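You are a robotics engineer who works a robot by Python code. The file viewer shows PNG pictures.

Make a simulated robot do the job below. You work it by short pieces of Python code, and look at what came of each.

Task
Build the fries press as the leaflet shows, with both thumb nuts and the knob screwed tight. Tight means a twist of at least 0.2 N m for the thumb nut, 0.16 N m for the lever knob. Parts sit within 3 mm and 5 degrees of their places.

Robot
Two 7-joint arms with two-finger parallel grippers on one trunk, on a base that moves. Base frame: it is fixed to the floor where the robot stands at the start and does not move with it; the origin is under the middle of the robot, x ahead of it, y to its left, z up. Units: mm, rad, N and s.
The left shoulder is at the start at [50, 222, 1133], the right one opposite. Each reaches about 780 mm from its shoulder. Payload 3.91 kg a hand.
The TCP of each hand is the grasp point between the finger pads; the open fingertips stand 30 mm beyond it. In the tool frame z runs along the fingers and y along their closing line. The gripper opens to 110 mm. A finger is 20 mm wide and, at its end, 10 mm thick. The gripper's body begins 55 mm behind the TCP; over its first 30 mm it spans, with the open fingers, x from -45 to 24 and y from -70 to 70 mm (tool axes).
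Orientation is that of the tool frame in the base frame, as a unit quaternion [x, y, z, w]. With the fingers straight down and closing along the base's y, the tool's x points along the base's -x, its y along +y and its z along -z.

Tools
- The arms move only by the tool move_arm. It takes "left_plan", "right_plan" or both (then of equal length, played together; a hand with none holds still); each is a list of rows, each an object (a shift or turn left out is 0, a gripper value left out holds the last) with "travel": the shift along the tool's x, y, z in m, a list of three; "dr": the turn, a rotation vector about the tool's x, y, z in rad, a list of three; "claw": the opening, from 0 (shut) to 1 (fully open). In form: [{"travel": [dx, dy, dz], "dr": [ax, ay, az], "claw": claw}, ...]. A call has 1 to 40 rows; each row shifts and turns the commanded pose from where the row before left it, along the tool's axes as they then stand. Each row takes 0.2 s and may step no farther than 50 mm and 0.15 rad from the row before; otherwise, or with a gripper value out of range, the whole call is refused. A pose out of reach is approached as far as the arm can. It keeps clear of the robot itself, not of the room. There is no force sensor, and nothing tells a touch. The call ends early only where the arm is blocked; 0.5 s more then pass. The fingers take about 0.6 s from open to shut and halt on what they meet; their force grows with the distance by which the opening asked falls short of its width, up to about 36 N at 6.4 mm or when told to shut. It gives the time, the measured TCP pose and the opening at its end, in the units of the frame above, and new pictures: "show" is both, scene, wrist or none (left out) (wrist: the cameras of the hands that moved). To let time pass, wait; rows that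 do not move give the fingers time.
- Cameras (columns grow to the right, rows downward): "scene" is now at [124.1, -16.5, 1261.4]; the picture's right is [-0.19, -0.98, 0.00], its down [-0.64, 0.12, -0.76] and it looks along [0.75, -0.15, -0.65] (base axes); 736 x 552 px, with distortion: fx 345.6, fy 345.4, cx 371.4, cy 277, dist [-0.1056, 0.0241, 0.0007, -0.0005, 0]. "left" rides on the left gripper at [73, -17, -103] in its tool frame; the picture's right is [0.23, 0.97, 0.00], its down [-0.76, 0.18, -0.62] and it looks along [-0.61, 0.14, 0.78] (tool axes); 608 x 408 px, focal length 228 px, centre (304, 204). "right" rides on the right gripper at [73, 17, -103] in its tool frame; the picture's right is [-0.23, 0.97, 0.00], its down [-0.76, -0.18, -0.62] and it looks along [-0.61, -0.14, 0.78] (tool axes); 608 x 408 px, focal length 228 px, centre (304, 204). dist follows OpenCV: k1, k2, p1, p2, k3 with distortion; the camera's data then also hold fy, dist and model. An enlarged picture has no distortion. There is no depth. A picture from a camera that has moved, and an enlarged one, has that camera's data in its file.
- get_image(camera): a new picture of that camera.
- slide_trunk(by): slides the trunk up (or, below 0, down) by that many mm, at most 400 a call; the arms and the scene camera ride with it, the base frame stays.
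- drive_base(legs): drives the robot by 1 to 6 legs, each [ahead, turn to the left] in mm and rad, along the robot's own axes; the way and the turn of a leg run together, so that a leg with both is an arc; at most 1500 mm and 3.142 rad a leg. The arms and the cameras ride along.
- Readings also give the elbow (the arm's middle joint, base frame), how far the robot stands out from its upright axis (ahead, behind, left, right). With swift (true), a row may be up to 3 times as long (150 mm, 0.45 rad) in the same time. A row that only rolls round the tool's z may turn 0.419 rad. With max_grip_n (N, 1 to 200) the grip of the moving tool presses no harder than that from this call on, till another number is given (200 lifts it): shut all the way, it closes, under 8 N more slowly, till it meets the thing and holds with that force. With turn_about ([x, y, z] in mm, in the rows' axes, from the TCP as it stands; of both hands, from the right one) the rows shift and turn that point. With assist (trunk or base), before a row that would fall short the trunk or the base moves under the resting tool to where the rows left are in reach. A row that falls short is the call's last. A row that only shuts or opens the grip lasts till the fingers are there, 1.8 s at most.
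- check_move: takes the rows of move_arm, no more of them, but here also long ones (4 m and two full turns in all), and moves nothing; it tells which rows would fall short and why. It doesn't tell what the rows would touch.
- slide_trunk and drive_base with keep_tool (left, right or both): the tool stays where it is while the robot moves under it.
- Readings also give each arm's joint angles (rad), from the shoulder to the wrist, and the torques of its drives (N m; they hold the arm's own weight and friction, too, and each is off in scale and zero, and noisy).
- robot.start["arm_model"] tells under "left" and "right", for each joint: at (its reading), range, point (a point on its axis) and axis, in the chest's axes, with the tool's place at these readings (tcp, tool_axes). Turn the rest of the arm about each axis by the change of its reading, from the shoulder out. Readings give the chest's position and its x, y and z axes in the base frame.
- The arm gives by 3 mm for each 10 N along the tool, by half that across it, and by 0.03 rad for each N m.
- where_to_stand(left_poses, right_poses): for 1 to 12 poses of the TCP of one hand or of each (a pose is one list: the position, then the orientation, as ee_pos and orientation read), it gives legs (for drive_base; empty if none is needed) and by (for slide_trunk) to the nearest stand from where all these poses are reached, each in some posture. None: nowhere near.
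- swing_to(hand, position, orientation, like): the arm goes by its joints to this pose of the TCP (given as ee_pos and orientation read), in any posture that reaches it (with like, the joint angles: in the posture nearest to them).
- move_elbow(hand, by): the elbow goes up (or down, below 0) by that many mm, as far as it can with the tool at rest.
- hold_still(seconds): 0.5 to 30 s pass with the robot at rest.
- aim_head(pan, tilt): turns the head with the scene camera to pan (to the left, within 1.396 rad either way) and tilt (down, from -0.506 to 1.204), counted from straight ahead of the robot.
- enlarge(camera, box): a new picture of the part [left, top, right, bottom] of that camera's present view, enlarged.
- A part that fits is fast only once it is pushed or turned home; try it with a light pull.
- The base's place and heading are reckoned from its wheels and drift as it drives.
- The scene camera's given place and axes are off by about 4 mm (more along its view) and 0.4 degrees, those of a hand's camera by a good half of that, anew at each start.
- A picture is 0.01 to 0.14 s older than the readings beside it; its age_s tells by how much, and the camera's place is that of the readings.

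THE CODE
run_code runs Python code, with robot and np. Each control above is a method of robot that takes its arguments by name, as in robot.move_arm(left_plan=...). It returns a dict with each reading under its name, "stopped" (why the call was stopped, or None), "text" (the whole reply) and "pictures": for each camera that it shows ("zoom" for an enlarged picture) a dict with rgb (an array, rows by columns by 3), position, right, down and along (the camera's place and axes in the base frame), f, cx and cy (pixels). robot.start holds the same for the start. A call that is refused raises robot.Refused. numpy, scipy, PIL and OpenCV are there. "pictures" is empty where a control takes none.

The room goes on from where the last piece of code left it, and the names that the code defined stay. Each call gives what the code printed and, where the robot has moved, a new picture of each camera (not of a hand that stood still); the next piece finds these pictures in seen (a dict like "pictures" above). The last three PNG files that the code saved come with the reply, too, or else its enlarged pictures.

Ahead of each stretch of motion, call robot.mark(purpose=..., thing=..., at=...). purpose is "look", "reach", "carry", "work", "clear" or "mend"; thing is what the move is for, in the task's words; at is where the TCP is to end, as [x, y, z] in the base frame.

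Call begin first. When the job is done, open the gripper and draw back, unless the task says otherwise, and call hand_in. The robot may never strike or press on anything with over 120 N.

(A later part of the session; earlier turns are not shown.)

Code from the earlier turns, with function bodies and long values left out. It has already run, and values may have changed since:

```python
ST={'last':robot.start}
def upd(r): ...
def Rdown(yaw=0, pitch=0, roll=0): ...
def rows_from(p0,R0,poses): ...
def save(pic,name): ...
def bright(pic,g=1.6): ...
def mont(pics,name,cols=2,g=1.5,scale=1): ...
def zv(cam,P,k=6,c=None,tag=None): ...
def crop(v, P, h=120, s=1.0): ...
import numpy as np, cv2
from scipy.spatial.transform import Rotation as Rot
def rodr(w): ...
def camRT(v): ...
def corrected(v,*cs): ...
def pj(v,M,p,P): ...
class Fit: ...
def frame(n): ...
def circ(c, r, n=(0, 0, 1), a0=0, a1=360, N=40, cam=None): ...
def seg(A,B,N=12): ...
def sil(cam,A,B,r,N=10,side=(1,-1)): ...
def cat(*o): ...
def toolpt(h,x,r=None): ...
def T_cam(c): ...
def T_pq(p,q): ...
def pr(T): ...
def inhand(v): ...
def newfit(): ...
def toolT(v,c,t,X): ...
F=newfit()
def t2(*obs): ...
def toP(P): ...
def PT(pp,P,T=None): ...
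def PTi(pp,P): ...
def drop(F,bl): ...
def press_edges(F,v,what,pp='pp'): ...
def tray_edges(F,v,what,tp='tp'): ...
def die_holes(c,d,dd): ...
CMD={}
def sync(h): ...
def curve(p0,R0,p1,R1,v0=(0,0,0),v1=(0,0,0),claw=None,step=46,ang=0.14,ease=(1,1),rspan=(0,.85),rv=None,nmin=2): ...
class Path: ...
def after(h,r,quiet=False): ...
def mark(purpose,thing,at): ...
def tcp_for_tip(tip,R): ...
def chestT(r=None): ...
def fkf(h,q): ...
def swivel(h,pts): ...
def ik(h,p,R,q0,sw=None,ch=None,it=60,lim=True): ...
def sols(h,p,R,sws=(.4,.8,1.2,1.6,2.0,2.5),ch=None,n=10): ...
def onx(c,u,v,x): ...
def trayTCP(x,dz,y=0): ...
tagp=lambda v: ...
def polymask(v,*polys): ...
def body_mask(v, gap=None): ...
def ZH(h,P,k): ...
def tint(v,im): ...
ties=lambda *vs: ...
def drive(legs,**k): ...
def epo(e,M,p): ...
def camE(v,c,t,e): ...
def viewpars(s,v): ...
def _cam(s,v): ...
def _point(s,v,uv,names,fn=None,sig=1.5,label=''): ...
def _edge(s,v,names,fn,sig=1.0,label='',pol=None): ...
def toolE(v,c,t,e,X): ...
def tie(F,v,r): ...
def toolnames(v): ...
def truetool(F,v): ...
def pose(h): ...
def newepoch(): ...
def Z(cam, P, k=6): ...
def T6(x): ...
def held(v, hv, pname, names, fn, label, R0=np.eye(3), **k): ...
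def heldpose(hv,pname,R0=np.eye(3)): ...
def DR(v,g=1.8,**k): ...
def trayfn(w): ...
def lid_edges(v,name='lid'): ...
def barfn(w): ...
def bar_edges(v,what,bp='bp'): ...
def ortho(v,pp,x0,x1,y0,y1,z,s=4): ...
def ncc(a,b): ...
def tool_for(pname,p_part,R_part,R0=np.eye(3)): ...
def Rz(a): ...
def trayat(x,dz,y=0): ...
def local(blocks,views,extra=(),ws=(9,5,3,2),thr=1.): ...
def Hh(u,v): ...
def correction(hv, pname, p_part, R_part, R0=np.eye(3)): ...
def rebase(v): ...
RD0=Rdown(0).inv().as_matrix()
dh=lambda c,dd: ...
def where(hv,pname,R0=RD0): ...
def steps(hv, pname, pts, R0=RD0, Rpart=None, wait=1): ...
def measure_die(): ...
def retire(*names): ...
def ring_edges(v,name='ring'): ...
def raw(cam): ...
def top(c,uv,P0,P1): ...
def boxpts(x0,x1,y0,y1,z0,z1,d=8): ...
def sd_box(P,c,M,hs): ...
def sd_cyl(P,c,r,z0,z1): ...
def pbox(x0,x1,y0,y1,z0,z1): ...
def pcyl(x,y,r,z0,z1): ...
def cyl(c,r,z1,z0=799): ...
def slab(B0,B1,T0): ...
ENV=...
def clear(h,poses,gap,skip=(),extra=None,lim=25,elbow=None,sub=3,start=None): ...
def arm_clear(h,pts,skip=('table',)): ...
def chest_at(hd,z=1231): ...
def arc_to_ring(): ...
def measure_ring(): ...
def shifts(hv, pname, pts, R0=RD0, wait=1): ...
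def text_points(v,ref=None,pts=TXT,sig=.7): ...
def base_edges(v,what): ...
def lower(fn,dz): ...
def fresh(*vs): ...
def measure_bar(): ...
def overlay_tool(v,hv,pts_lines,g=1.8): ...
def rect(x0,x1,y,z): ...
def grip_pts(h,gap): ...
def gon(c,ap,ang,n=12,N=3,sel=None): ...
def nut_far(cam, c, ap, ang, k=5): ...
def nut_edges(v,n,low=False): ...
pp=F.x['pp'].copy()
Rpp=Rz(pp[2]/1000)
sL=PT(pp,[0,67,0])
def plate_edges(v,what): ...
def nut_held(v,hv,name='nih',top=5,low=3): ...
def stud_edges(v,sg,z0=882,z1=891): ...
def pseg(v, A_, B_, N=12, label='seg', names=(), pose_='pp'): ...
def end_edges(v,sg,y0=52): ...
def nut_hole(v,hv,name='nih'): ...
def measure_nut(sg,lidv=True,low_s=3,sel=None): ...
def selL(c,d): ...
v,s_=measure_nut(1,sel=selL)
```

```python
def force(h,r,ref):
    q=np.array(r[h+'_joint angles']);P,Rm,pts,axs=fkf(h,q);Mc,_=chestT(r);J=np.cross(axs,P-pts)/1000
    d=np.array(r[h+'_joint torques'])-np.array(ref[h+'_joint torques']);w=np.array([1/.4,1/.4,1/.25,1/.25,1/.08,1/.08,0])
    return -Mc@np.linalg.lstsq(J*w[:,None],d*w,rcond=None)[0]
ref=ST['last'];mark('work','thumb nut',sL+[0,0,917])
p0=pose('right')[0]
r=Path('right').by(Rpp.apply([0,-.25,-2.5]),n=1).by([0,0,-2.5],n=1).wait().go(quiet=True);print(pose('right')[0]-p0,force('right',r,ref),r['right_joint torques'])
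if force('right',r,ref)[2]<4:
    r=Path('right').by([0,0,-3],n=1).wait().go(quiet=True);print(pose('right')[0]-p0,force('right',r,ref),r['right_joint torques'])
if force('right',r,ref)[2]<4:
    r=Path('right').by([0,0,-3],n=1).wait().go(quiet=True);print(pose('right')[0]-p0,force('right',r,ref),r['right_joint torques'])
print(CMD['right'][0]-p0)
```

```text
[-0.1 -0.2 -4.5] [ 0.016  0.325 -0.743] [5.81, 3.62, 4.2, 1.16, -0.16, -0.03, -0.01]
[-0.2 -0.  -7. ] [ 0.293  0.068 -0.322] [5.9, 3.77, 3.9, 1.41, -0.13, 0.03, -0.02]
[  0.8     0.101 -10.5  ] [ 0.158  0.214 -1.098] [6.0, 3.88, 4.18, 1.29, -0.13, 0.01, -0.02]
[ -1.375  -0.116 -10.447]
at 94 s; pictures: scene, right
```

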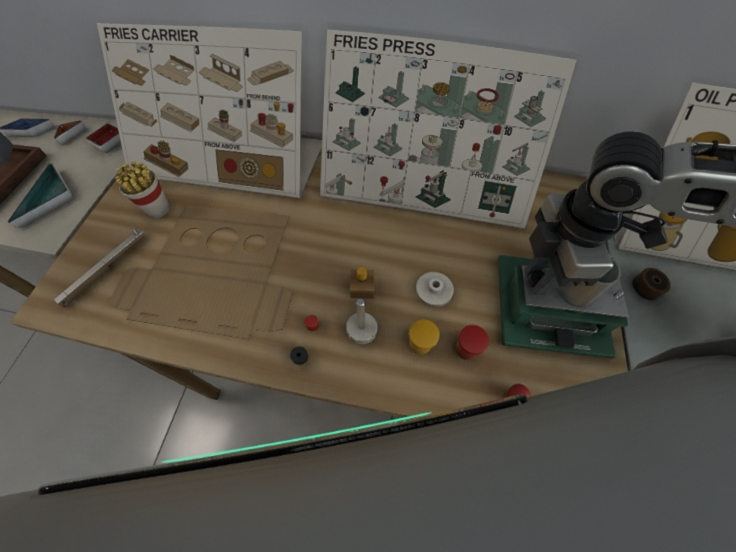

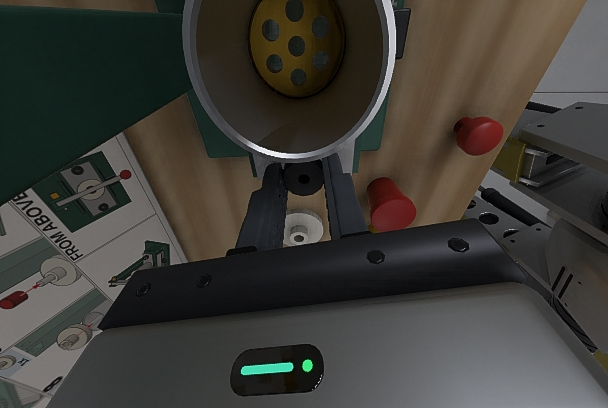

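```python
v,s_=measure_nut(1,sel=selL)
```

```text
right93.8 pl-1 8 / 12 med|r| 1.76 mean -1.77
  right93.8 pl1 9 / 12 med|r| 0.64 mean 0.68
  right93.8 plEnd 5 / 40 med|r| 1.58 mean 0.53
  scene93.8 brF 24 / 32 med|r| 0.65 mean -0.34
  scene93.8 plF 17 / 24 med|r| 1.62 mean 1.29
  zero nutLow 5 / 15 med|r| 1.48 mean 1.32
nih [-0.251 -0.214 19.112 -0.141 -0.137 -0.068] +- [ 0.15  0.15  0.22  4.94  4.98 24.73]
plate [0.437 0.106 0.   ] 1.5597426044122074
nut foot from stud [  0.376   0.159 884.714] tilt [-0.001 -0.005]
at 94 s; pictures: a.png
```

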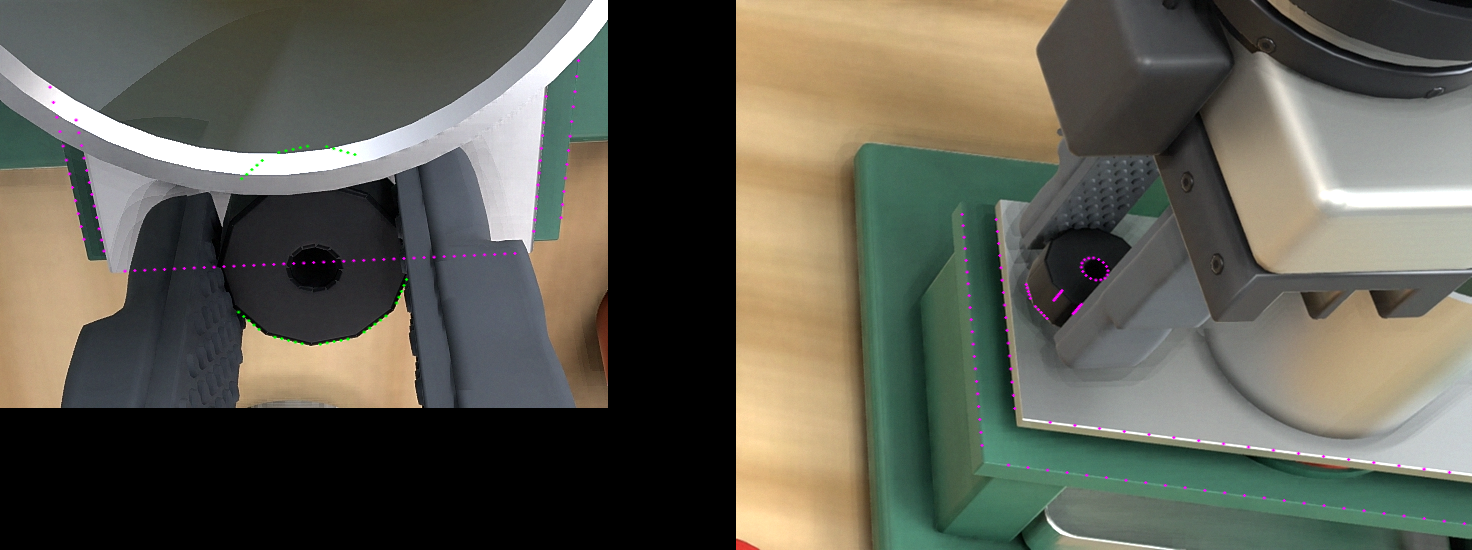

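```python
drop(F,[b for b in F.blocks if b.get('v',{}).get('tag') in (v['tag'],s_['tag']) or 'nih' in b['names']])
zfoot0=884.7;c0=CMD['right'][0].copy();p0=pose('right')[0]
for k in range(3):
    r=Path('right').by([0,0,-2.2],n=1).wait().go(quiet=True);f=force('right',r,ref);print('cmd foot',zfoot0+CMD['right'][0][2]-c0[2],pose('right')[0]-p0,f,r['right_joint torques'])
    if f[2]>2.5: break
```

```text
cmd foot 882.5 [-1.599 -0.801 -1.5  ] [-0.263  1.06  -0.447] [6.0, 3.77, 3.91, 1.04, -0.26, -0.17, -0.05]
cmd foot 880.3 [-1.599 -0.801 -1.5  ] [-2.604 -1.526  7.462] [4.45, 2.81, 3.33, 0.08, -0.61, 0.38, -0.01]
at 95 s; pictures: scene
```

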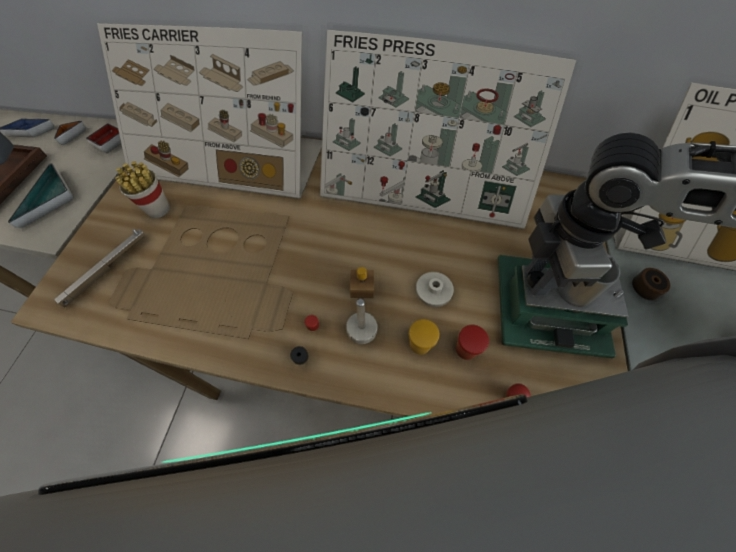

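```python
def roll(h,ang,P=None,claw=None,step=.41):
    P=P or Path(h);p,R=P.end;n=int(np.ceil(abs(ang)/step))
    P.P+=[(p,R*Rot.from_rotvec([0,0,ang*k/n]),claw) for k in range(1,n+1)];return P
def clean_rows(s):
    rows=rows_from(s.p0,s.R0,s.P)
    for w in rows:
        w['travel']=[0. if abs(a)<1e-8 else a for a in w['travel']];w['dr']=[0. if abs(a)<1e-8 else a for a in w['dr']]
    return rows
Path.rows=clean_rows
def tq(h,r,tag=''):
    p,R=pose(h);print(tag,'t %.1f'%r['time'],'pos',np.round(PTi(F.x['pp'],p),1),'lag',np.round((CMD[h][1].inv()*R).as_rotvec()*1000),'q7',r[h+'_joint angles'][6],'tq7',r[h+'_joint torques'][6],'gap',r[h+'_finger_gap'],'F',np.round(force(h,r,ref),1),r['stopped'] or '')
mark('work','thumb nut',CMD['right'][0])
r=roll('right',np.pi/2).go(quiet=True,max_grip_n=16);tq('right',r)
if abs(r['right_joint torques'][6])<.15:
    r=roll('right',np.pi/2).go(quiet=True);tq('right',r)
```

```text
t 96.2 pos [  0.3  68.  919.1] lag [ 0. -2. -7.] q7 1.031 tq7 0.03 gap 25.4 F [ 0.5 -2.7  3.3] 
 t 97.4 pos [ -0.5  68.1 919.1] lag [-2. -3.  1.] q7 2.604 tq7 0.0 gap 25.4 F [ 0.5 -2.6  2.9]
at 97 s; pictures: scene, right
```

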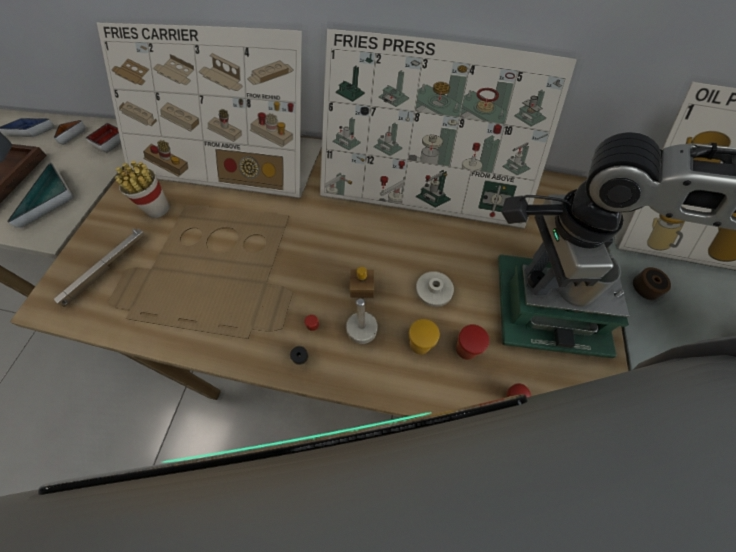

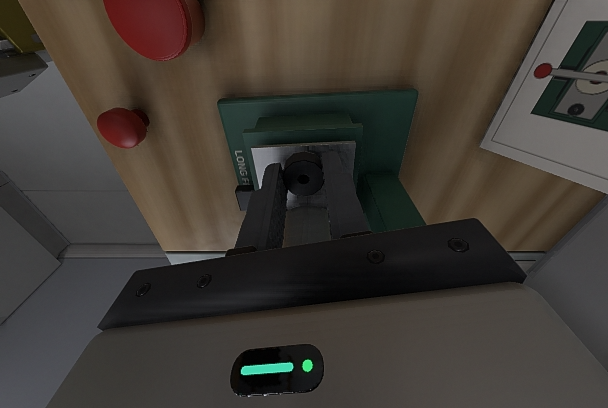

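```python
def nut_on_stud(sg,ang=None,z0=900,show=True,outer=True):
    pp=F.x['pp'];sp=PT(pp,[0,67*sg,0]);v=ZH('right',sp+[0,0,885],3.2);s=Z('scene',sp+[0,0,895],6);fresh(v,s)
    p,R=truetool(F,v);yaw=np.arctan2(*R.apply([-1,0,0])[[1,0]]) if ang is None else ang
    drop(F,[b for b in F.blocks if 'nos' in b['names']]);F.par('nos',[0,0,z0,yaw*1000],[.15,.15,5,100])
    cen=lambda p,n:PT(p,[n[0],67*sg+n[1],n[2]])
    nt=[F.edge(v,['pp','nos','nutd'],lambda c,p,n,d:nut_far(c,cen(p,n)-[0,0,.5],d[0],n[3]/1000,3),label='nutTop'),F.edge(v,['pp','nos','nutd'],lambda c,p,n,d:nut_far(2*cen(p,n)-c,cen(p,n)-[0,0,d[2]],d[0],n[3]/1000,3),label='nutLow')]
    new=end_edges(v,sg)+[pseg(v,lambda b:[-38,sg*b[1],b[2]],lambda b:[38,sg*b[1],b[2]],24,'brEnd',['bridge'])]
    local(new,[v],[],ws=(12,6,3,2));local(nt,[],['nos'],ws=(14,8,4,2));F.report(new+nt,lim=.7)
    n=F.x['nos'];print('nut foot z %.2f'%(n[2]-18),'xy',n[:2],'angle from hand %.0f mrad'%(n[3]-yaw*1000),'nut in tool',truetool(F,v)[1].inv().apply(cen(pp,n)-truetool(F,v)[0]))
    if show: mont([DR(v,2.4),DR(s,2.4)],'a.png',cols=2)
    drop(F,nt);return v
v=nut_on_stud(1)
```

```text
right97.4 brEnd 23 / 24 med|r| 0.75 mean -0.04
nut foot z 883.31 xy [-0.041  0.078] angle from hand 4 mrad nut in tool [-0.124 -0.217 18.995]
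at 97 s; pictures: a.png
```

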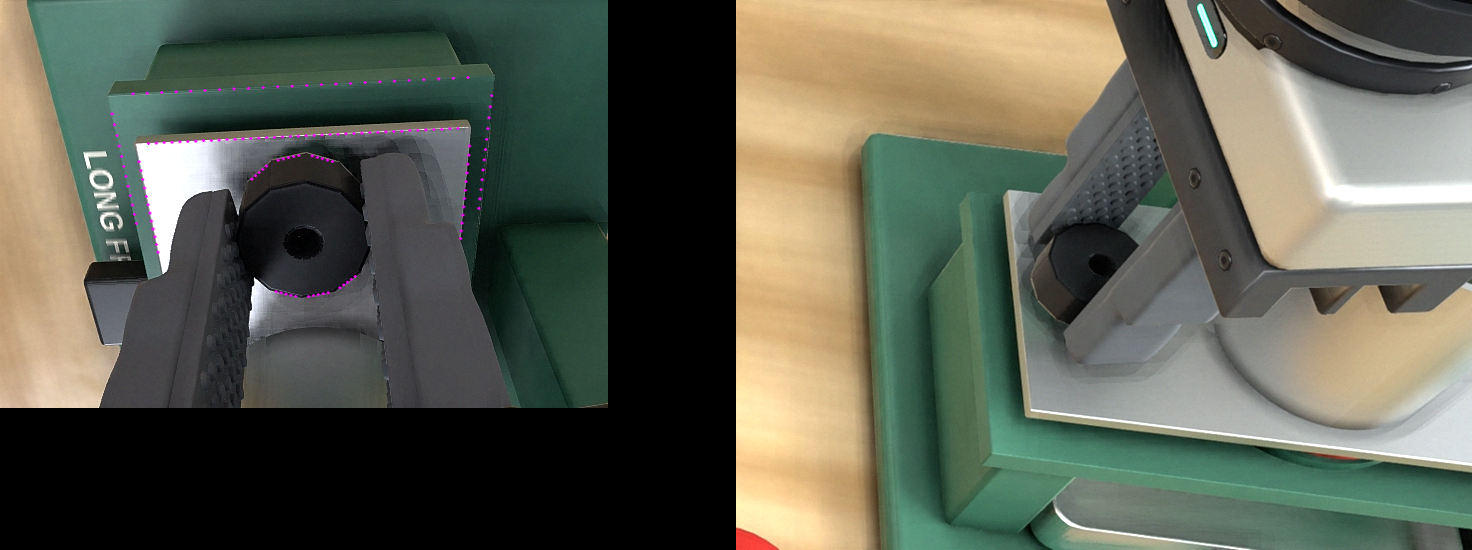

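```python
def stroke(ang=np.pi,push=0,lift=0,part=None):
    P=Path('right').grip(33/110)
    if lift: P.by([0,0,lift],n=1)
    roll('right',-ang,P).wait().grip(0)
    if push: P.by([0,0,-push],n=1)
    roll('right',ang if part is None else part,P)
    r=P.go(quiet=True);tq('right',r);return r
r=stroke(push=1.2)
```

```text
t 102.5 pos [ -1.   67.2 916.7] lag [-2. -3. -2.] q7 2.604 tq7 0.01 gap 25.4 F [ 0.4 -2.8  1.1]
at 102 s; pictures: scene
```

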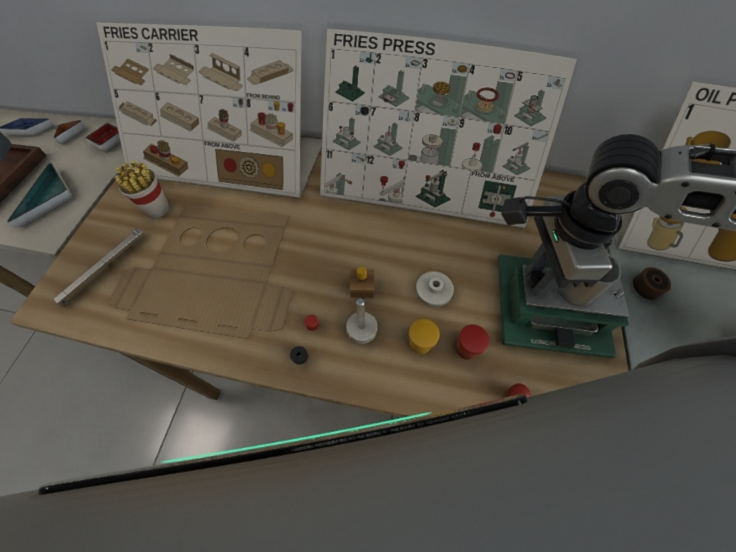

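```python
v=nut_on_stud(1,z0=900.5)
```

```text
right102.5 pl1 5 / 12 med|r| 1.97 mean 2.02
  right102.5 plEnd 40 / 40 med|r| 0.90 mean 0.24
nut foot z 882.46 xy [-0.052  0.062] angle from hand 20 mrad nut in tool [ 0.285  0.084 16.511]
at 102 s; pictures: a.png
```

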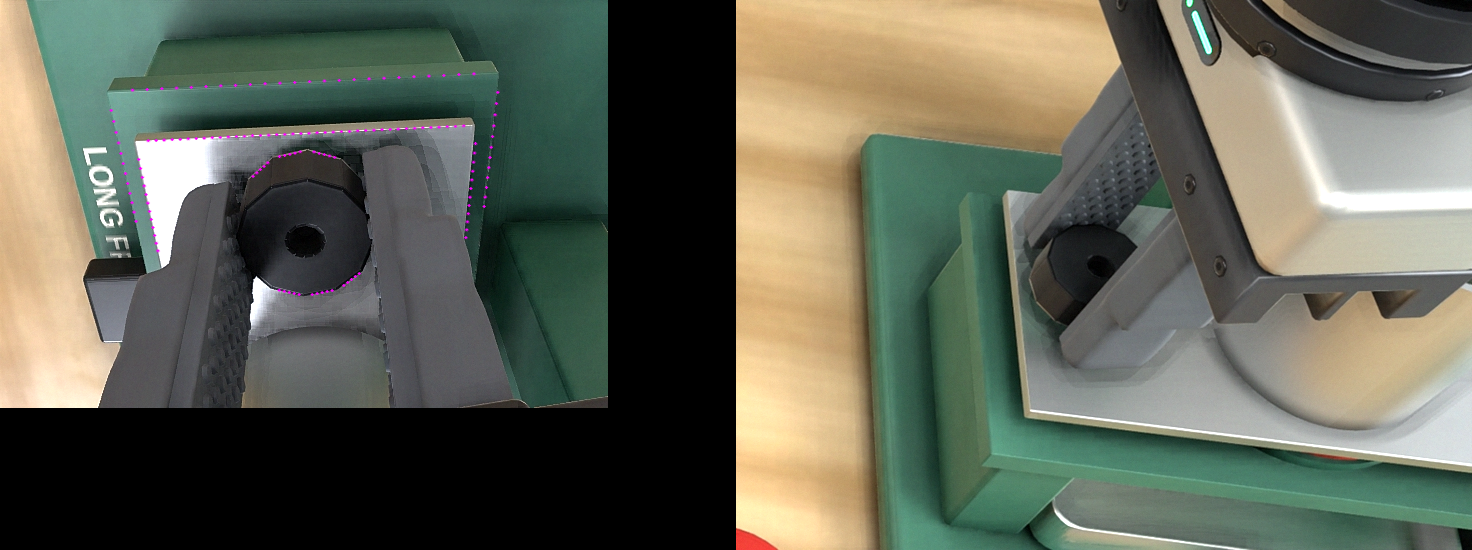

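```python
r=stroke()
```

```text
t 107.5 pos [ -0.1  65.8 915.2] lag [ 1. -3.  8.] q7 2.615 tq7 -0.01 gap 25.4 F [-1.  -4.3 -3.5]
at 107 s; pictures: scene
```

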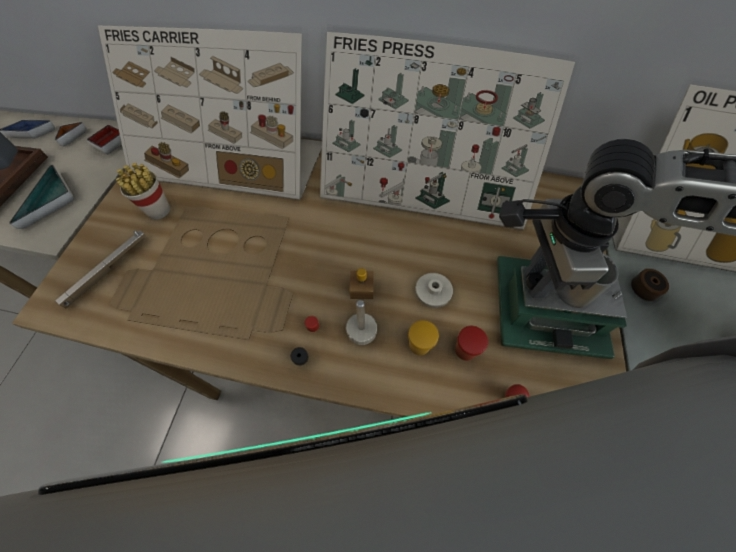

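```python
v=nut_on_stud(1,z0=900,show=False);save(crop(v,sL+[0,0,890],60),'a.png')
```

```text
right107.5 pl1 0 / 12 med|r| 0.00 mean 0.00
  right107.5 plEnd 40 / 40 med|r| 0.72 mean 0.28
  right107.5 nutLow 15 / 15 med|r| 0.72 mean -0.43
nut foot z 881.75 xy [-0.079  0.061] angle from hand -7 mrad nut in tool [ 0.8    0.151 15.555]
at 107 s; pictures: a.png
```

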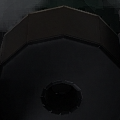

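```python
r=stroke()
def tighten(total=np.pi,part=np.pi/3,lim=.1):
    r=stroke(total,part=part);done=part
    while abs(r['right_joint torques'][6])<lim and done<total-1e-6 and not r['stopped']:
        r=roll('right',part).go(quiet=True);tq('right',r);done+=part
    return r,done
if abs(r['right_joint torques'][6])<.1: r,done=tighten(part=np.pi/2);print(done)
```

```text
t 112.6 pos [ -0.4  66.7 915.7] lag [ 1.  2. -1.] q7 2.609 tq7 -0.01 gap 25.4 F [ 0.4  0.7 -4.4] 
 t 116.9 pos [  0.9  68.1 915.2] lag [2. 2. 3.] q7 1.042 tq7 0.0 gap 25.4 F [-0.   0.2 -4.5] 
 t 118.1 pos [ -0.9  67.  915.2] lag [ 1. -3.  3.] q7 2.611 tq7 0.04 gap 25.4 F [-1.1 -3.1 -5.2] 
3.141592653589793
at 118 s; pictures: scene
```

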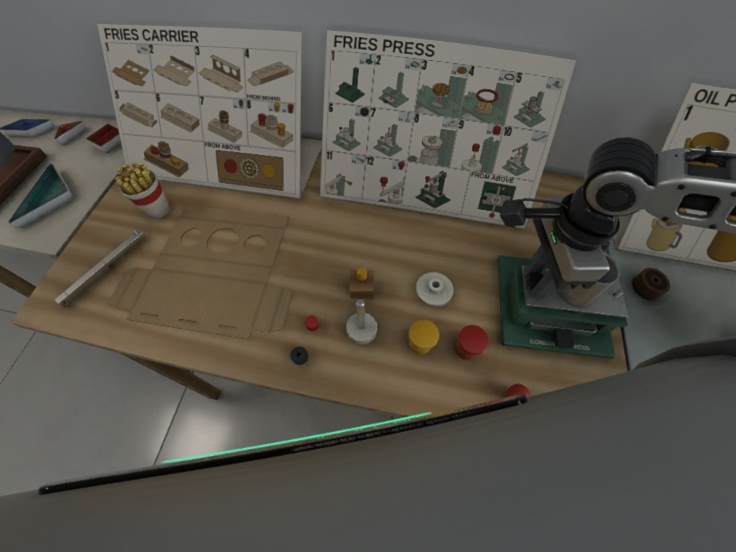

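```python
v=nut_on_stud(1,z0=898.5)
```

```text
right118.1 br1 12 / 12 med|r| 0.85 mean -0.06
  right118.1 pl1 5 / 12 med|r| 2.22 mean 2.22
  right118.1 plEnd 40 / 40 med|r| 0.73 mean 0.12
nut foot z 880.93 xy [-0.1    0.041] angle from hand 2 mrad nut in tool [ 0.247  0.039 16.173]
at 118 s; pictures: a.png
```

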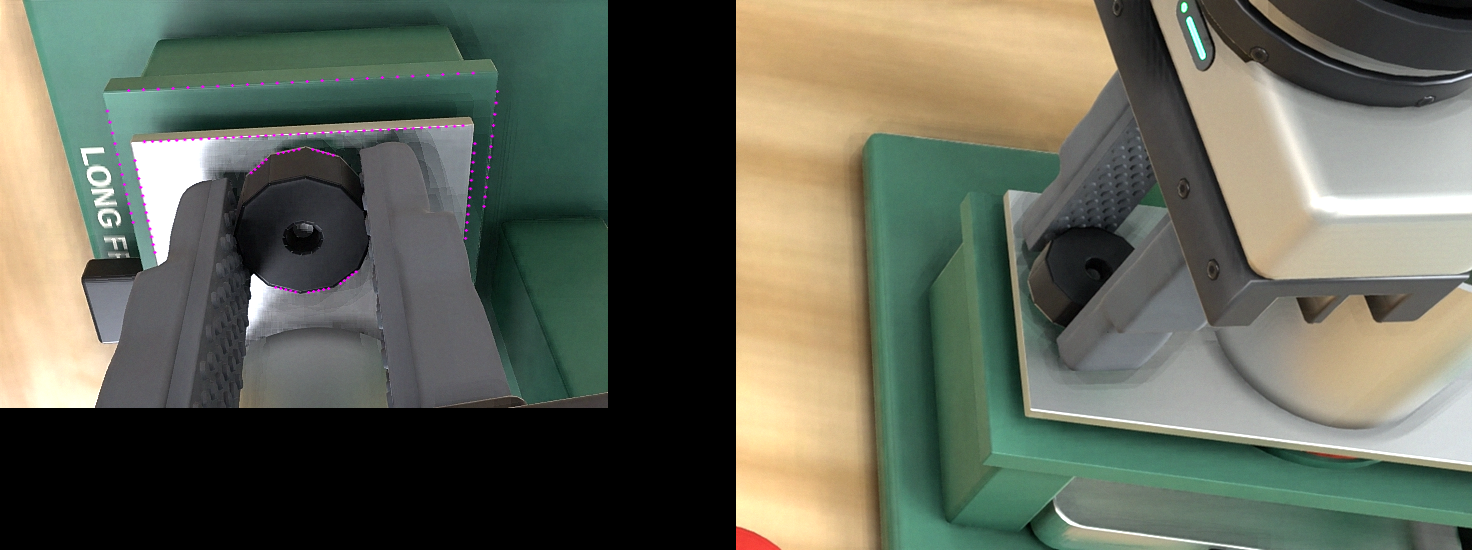

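```python
for k in range(3):
    r,done=tighten(part=np.pi/2)
    if abs(r['right_joint torques'][6])>=.1 or r['stopped']: break
print(k,done)
```

```text
t 122.5 pos [  1.   68.3 915.7] lag [ 0. -2.  1.] q7 1.047 tq7 0.01 gap 25.4 F [ 1.1 -2.4 -1.4] 
 t 123.9 pos [  0.3  64.7 915.3] lag [-2.  1.  5.] q7 2.609 tq7 0.0 gap 25.4 F [-1.  -3.5 -1.6] 
 t 128.3 pos [  0.4  66.5 915.1] lag [-3. -7. -1.] q7 1.047 tq7 0.0 gap 25.4 F [ 3.6 -1.2 -2.2] 
 t 129.5 pos [ -0.4  65.8 915.3] lag [ 1. -3.  5.] q7 2.611 tq7 0.02 gap 25.4 F [ 1.4 -3.7 -1.7] 
 t 133.8 pos [  0.7  67.  914.6] lag [ 0. -2.  1.] q7 1.04 tq7 -0.03 gap 25.4 F [ 0.3  1.2 -2.8] 
 t 135.0 pos [  0.6  66.9 914.4] lag [-1. -2.  3.] q7 2.611 tq7 0.09 gap 25.4 F [ 1.9 -1.3 -5.3] 
2 3.141592653589793
at 135 s; pictures: scene
```

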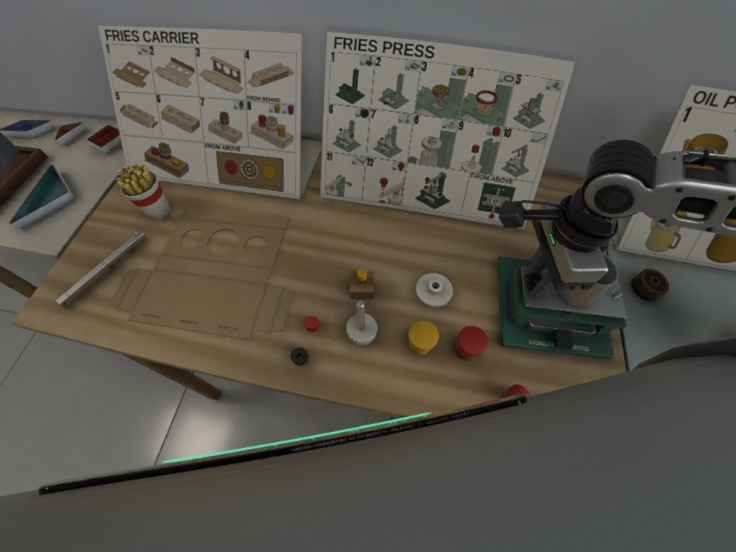

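```python
v=nut_on_stud(1,z0=898);print(ST['last']['right_joint torques'])
```

```text
right135.0 br1 12 / 12 med|r| 1.38 mean -0.68
  right135.0 pl1 5 / 12 med|r| 1.26 mean 1.21
  right135.0 plEnd 39 / 40 med|r| 0.81 mean 0.22
nut foot z 879.77 xy [-0.077  0.031] angle from hand 2 mrad nut in tool [-0.301 -0.068 18.416]
[6.52, 4.01, 5.11, 2.31, 0.29, 0.3, 0.09]
at 135 s; pictures: a.png
```

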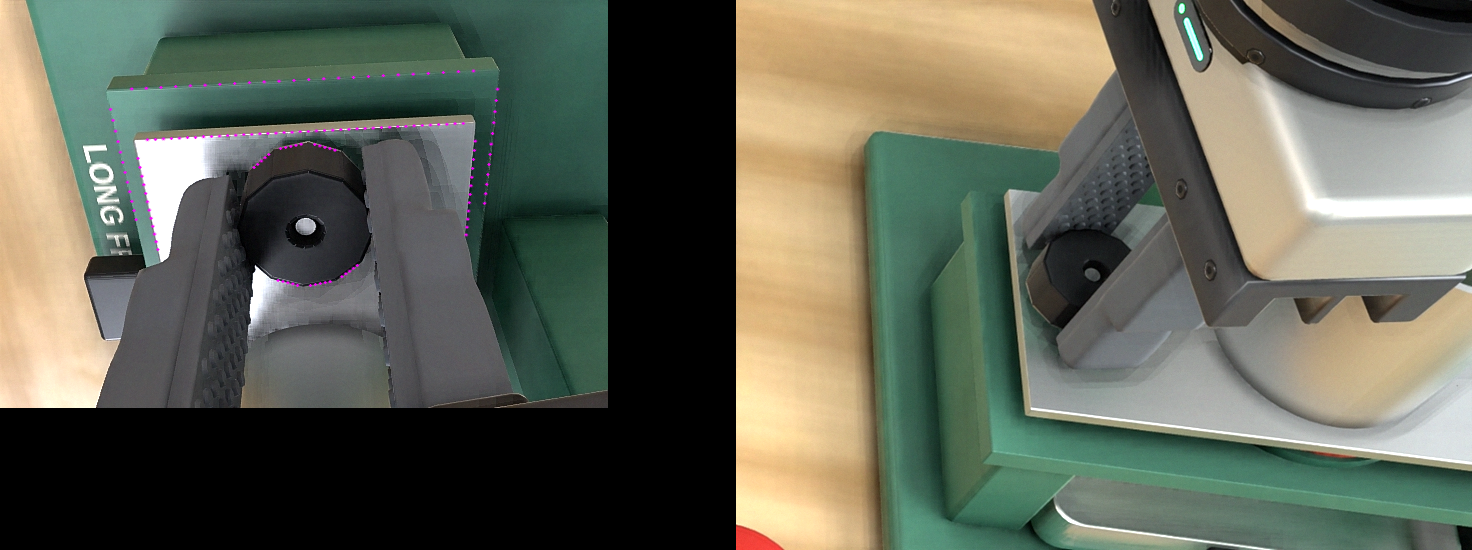

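```python
extra=0
for k in range(2):
    r=roll('right',.15).wait().go(quiet=True);tq('right',r);extra+=.15
    if r['right_joint torques'][6]>.3: break
```

```text
t 135.5 pos [  0.6  66.9 914.4] lag [-3. -0. -2.] q7 2.754 tq7 0.13 gap 25.5 F [ 1.8 -2.2 -2.3] 
 t 136.0 pos [  0.6  67.  914.5] lag [ 0. -0. -0.] q7 2.902 tq7 0.19 gap 25.4 F [ 2.2 -2.2 -4.9]
at 136 s; pictures: scene, right
```

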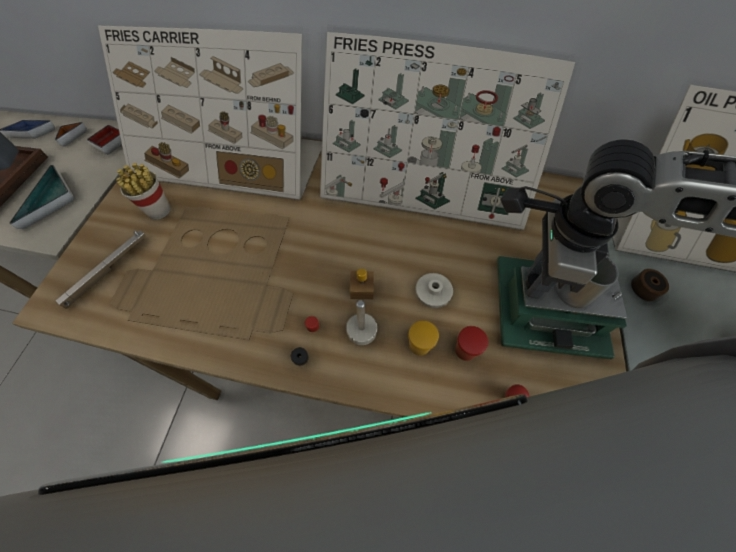

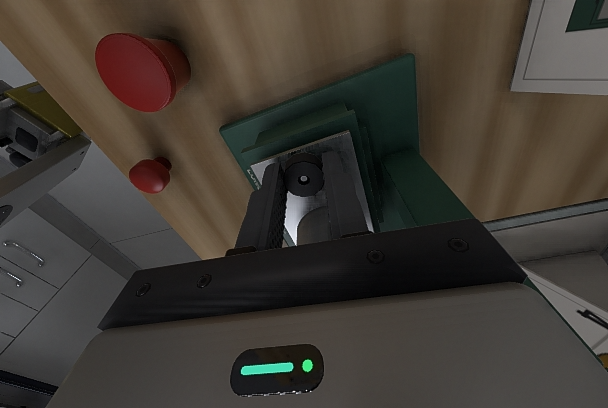

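```python
P=Path('right').grip(33/110);roll('right',-np.pi/3,P).wait().grip(0);roll('right',.25,P).wait();r=P.go(quiet=True,max_grip_n=24);tq('right',r)
for k in range(3):
    if r['right_joint torques'][6]>=.31: break
    r=roll('right',.12).wait().go(quiet=True);tq('right',r)
```

```text
t 138.7 pos [  0.5  67.3 915.1] lag [ 0.  0. -4.] q7 2.105 tq7 0.2 gap 25.4 F [ 0.9 -2.5 -1.9] 
 t 139.2 pos [  0.5  67.3 915.1] lag [ 0.  0. -3.] q7 2.222 tq7 0.18 gap 25.4 F [ 1.8 -2.1 -2.3] 
 t 139.7 pos [  0.5  67.4 915.1] lag [ 0.  0. -8.] q7 2.337 tq7 0.19 gap 25.4 F [ 1.1  0.3 -2.3] 
 t 140.2 pos [  0.6  67.3 915.1] lag [ -2.   1. -12.] q7 2.452 tq7 0.24 gap 25.4 F [-2.  -0.9 -2.5]
at 140 s; pictures: scene, right
```

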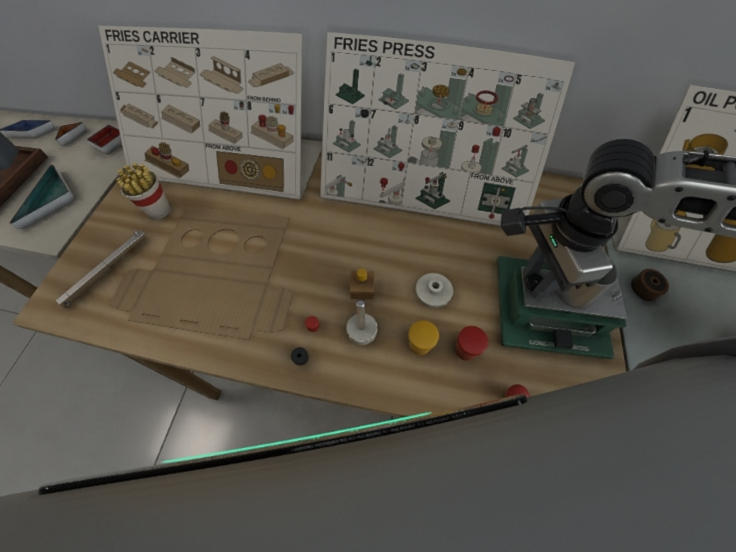

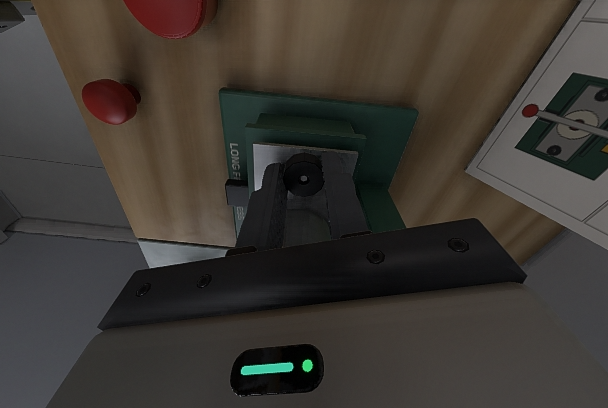

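```python
for k in range(2):
    r=roll('right',.24).wait().go(quiet=True);tq('right',r)
    if r['right_joint torques'][6]>=.34: break
```

```text
t 140.7 pos [  0.6  67.3 915. ] lag [ 0.  0. -9.] q7 2.698 tq7 0.14 gap 25.4 F [ 1.6  0.5 -3.7] 
 t 141.3 pos [  0.7  67.4 915. ] lag [ 0. -0. -8.] q7 2.939 tq7 0.23 gap 25.4 F [ 1.   0.4 -0.5]
at 141 s; pictures: scene, right
```

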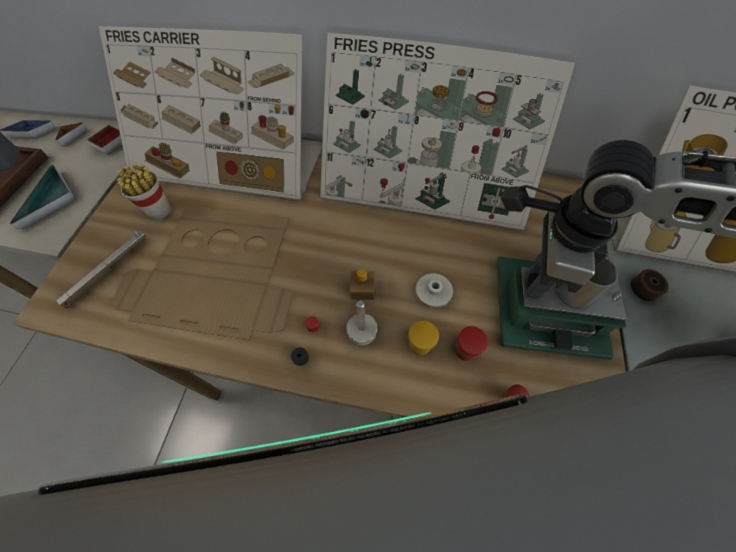

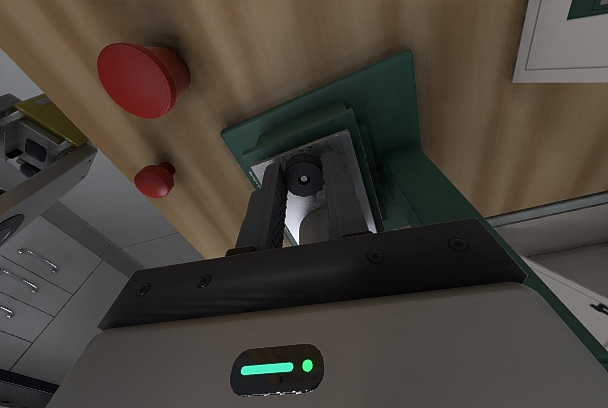

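```python
v=nut_on_stud(1,z0=897.7);vn=ZH('right',toolpt('right',[0,0,22]),6);mont([DR(v,2.4),bright(vn,3.5)],'a.png')
print(ST['last']['text'])
```

```text
right141.3 pl-1 4 / 12 med|r| 1.23 mean -1.27
  right141.3 br1 12 / 12 med|r| 0.90 mean -1.09
  right141.3 brEnd 22 / 24 med|r| 0.76 mean -0.25
nut foot z 879.25 xy [-0.046  0.052] angle from hand 17 mrad nut in tool [-0.998 -0.123 19.356]
time: 141.3
left_ee_pos: [546.3, -1.9, 1221.6]
left_orientation: [-0.257, 0.966, -0.001, 0.0]
left_finger_gap: 110.0
left_joint angles: [1.991, 1.127, -1.419, 2.086, -1.127, 1.929, -2.086]
left_joint torques: [11.38, -2.04, 6.36, -2.7, 0.03, -0.02, -0.09]
left_elbow: [308.6, 119.5, 1300.8]
right_ee_pos: [807.7, -508.9, 915.0]
right_orientation: [0.697, 0.717, 0.0, 0.0]
right_finger_gap: 25.4
right_joint angles: [0.852, 1.37, -1.319, 2.21, 1.18, -1.293, 2.939]
right_joint torques: [5.33, 5.27, 3.78, 1.38, 0.09, 0.08, 0.23]
right_elbow: [742.5, -779.7, 1192.5]
right joints allow a turn about the tool's z of: [0.0, -5.934]
trunk travel left (down, up): [-481.0, 1.0]
robot x, y, heading: [393.3, -391.2, 0.523]
stands out: [377.0, 293.0, 547.0, 574.0]
chest position: [389.9, -389.5, 1239.8]
chest axes: [[0.868, 0.4966, 0.0002], [-0.4966, 0.868, -0.0001], [-0.0002, 0.0, 1.0]]
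head pan, tilt: [-0.194, 1.049]
at 141 s; pictures: a.png
```

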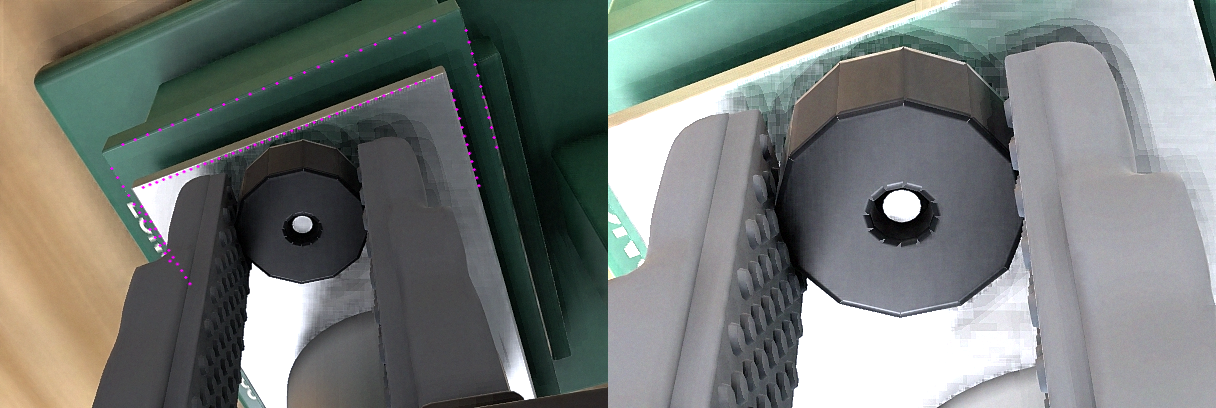

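```python
r=upd(robot.hold_still(seconds=0.5));tq('right',r)
s=Z('scene',PT(pp,[-20,20,850]),4);fresh(s);sl=Z('scene',F.x['lid'],6)
new=lid_edges(sl);local(new,[s],ws=(8,4,2))
chk=press_edges(F,s,'brL brF')+plate_edges(s,'L_ F');tp_=text_points(s);F.snap(8,chk);F.report(chk+tp_)
mont([DR(s,2)],'a.png',cols=1);drop(F,chk+tp_)
import os,glob;print(sorted(glob.glob('/workdir/runs/start0/*'),key=os.path.getmtime)[-25:])
```

```text
t 141.8 pos [  0.7  67.4 915. ] lag [ 0. -0. -2.] q7 2.943 tq7 0.1 gap 25.4 F [ 0.5  0.3 -0.3] 
  scene141.8 brF 23 / 32 med|r| 1.48 mean -0.85
  scene141.8 brL 18 / 20 med|r| 0.34 mean 0.33
  scene141.8 plL_ 16 / 16 med|r| 0.76 mean 0.67
  scene141.8 plF 24 / 24 med|r| 2.92 mean 3.05
  scene141.8 txt-42 [ 0.  -0.2]
  scene141.8 txt-30 [-0.2 -0.3]
  scene141.8 txt30 [ 0.1 -0.3]
  scene141.8 txt42 [ 0.1 -0.2]
['/workdir/runs/start0/now.json', '/workdir/runs/start0/printed.txt', '/workdir/runs/start0/c.png', '/workdir/runs/start0/fitlib.py', '/workdir/runs/start0/b.png', '/workdir/runs/start0/pics', '/workdir/runs/start0/a.png']
at 142 s; pictures: scene, a.png
```

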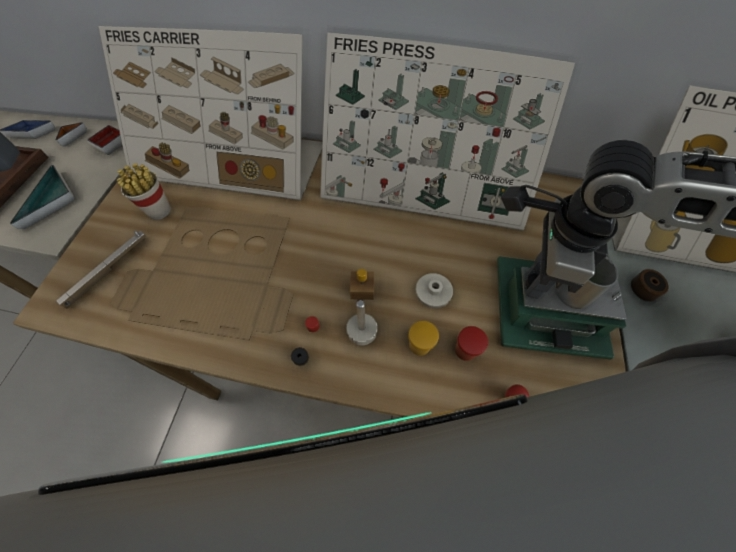

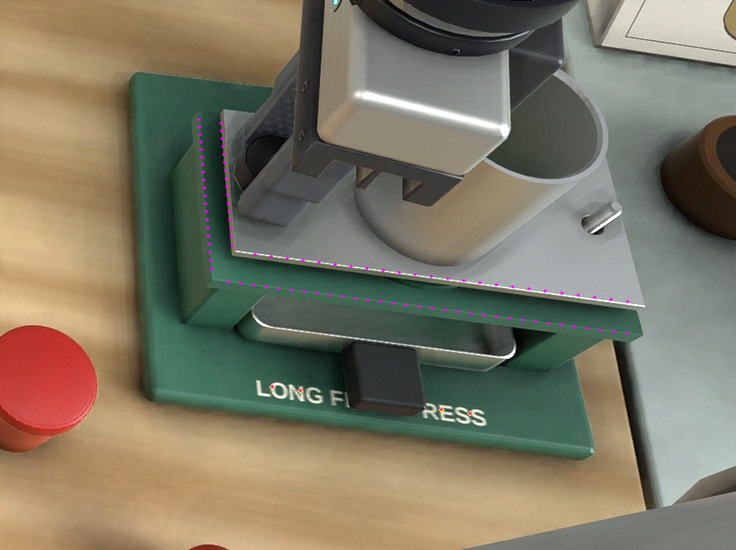

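```python
P=Path('right').grip(33/110);roll('right',-np.pi/3,P).wait().grip(0);roll('right',.26,P);r=P.go(quiet=True,max_grip_n=30);tq('right',r)
vn=ZH('right',toolpt('right',[0,0,22]),6);mont([bright(vn,3.5)],'a.png',cols=1)
```

```text
t 144.3 pos [  0.4  67.3 914.8] lag [ -3.  -1. -11.] q7 2.149 tq7 0.31 gap 25.3 F [ 1.8  2.  -4.1]
at 144 s; pictures: scene, right, a.png
```

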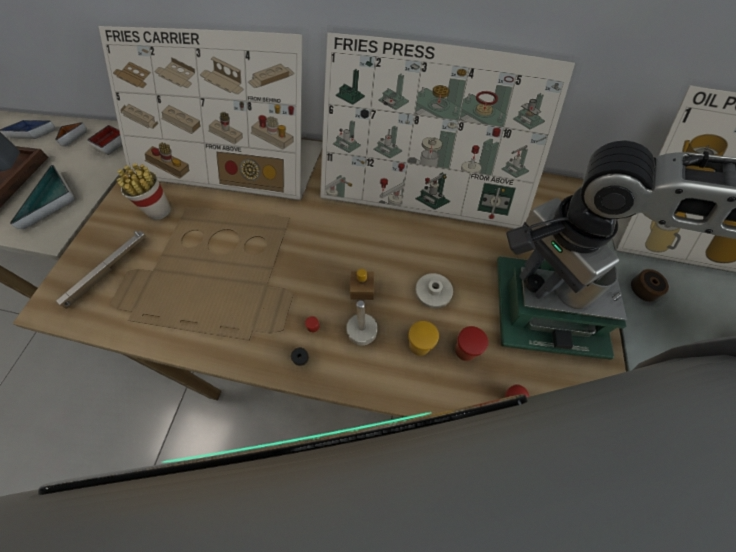

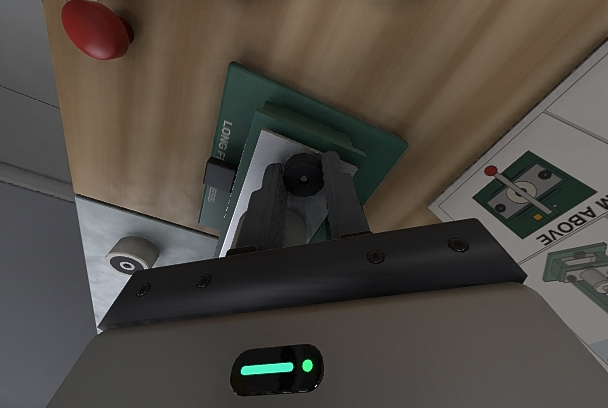

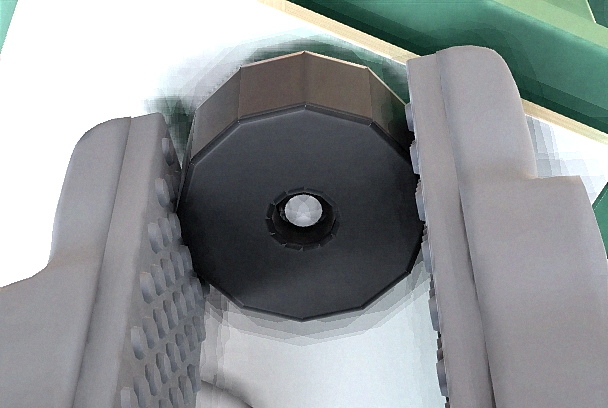

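```python
r=roll('right',.26).go(quiet=True);tq('right',r)
```

```text
t 144.9 pos [  0.5  67.4 914.8] lag [ -1.  -2. -10.] q7 2.409 tq7 0.31 gap 25.3 F [ 1.3  1.  -3.9]
at 145 s; pictures: scene, right
```

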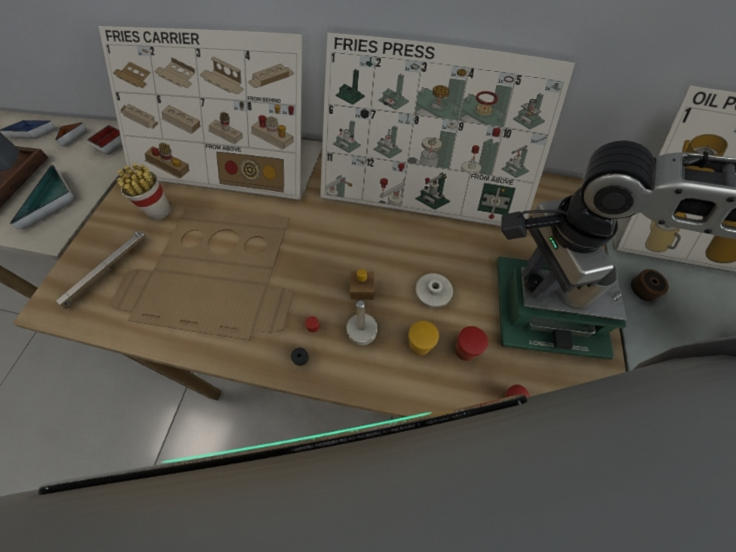

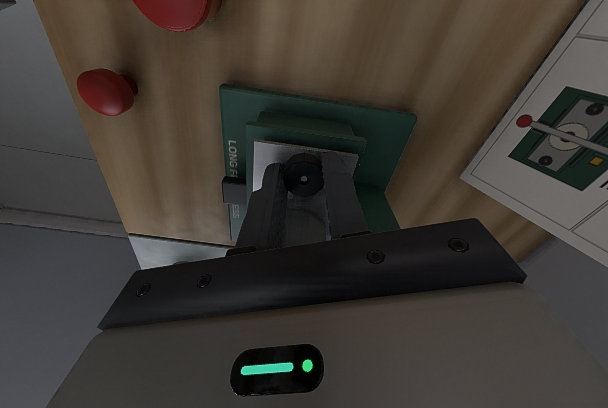

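```python
ENV['nutL']=pcyl(0,67,13.5,880,898);ENV.pop('nut2',None)
CMD['right']=(CMD['right'][0]+.7*(pose('right')[0]-CMD['right'][0])*[1,1,0],CMD['right'][1])
P=Path('right').grip(34/110).by(Rpp.apply([0,2,22]),n=1);mark('clear','thumb nut',P.end[0]);r=P.go(quiet=True,max_grip_n=200)
n1=F.x['nut1'].copy();Rn1=Rdown(F.x['na1'][0]/1000+np.pi/6);gN=n1+[0,0,30-11]
P=Path('right').curve(gN+[0,0,32],Rn1,v0=Rpp.apply([0,45,75]),v1=(10,-30,170),step=40,claw=38/110,ease=(0,1),rspan=(.1,.85)).wait()
clear('right',P.P+[(gN,Rn1)],38,skip=('nut1','table'),start=CMD['right'])
sR=PT(pp,[0,-67,0])
for a in (3.26,3.0,2.4,1.6,.8,0,-.8,-1.45):
    print(a,end=' ');clear('right',[(sR+[0,0,915],Rdown(pp[2]/1000+a))],34,skip=('studR','bossR','plate','bridge'))
mark('reach','thumb nut',gN)
if 'short' not in P.check()['text']: r=P.go()
```

```text
clearance: finger-nutL 16 (row 0), finger-cap 17 (row 23), finger-studL 23 (row 0)
3.26 clearance: finger-barrel 6 (row 0), body-barrel 20 (row 0)
3.0 clearance: finger-barrel 5 (row 0), body-barrel 20 (row 0)
2.4 clearance: finger-barrel 9 (row 0), body-post 17 (row 0), body-barrel 20 (row 0)
1.6 clearance: body-barrel 20 (row 0), body-post 24 (row 0)
0.8 clearance: finger-barrel 10 (row 0), body-barrel 20 (row 0)
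0 clearance: finger-barrel 6 (row 0), body-barrel 20 (row 0)
-0.8 clearance: finger-barrel 10 (row 0), body-post 18 (row 0), body-barrel 20 (row 0)
-1.45 clearance: body-post 19 (row 0), body-barrel 24 (row 0)
23 rows: every row is in reach
t 150.7 right [ 609.658 -194.562  868.5  ] err [2.2 0.3 0.8] [-4. -5.  0.] gap 38.5 
  q [1.054, 0.087, -1.682, 1.749, 1.035, -1.517, 1.082] tq [9.52, -1.68, 4.46, 3.01, -0.11, 0.04, -0.01] elbow [769.6, -433.6, 1085.6] chest z 1232.7 stopped: None
at 151 s; pictures: scene, right
```

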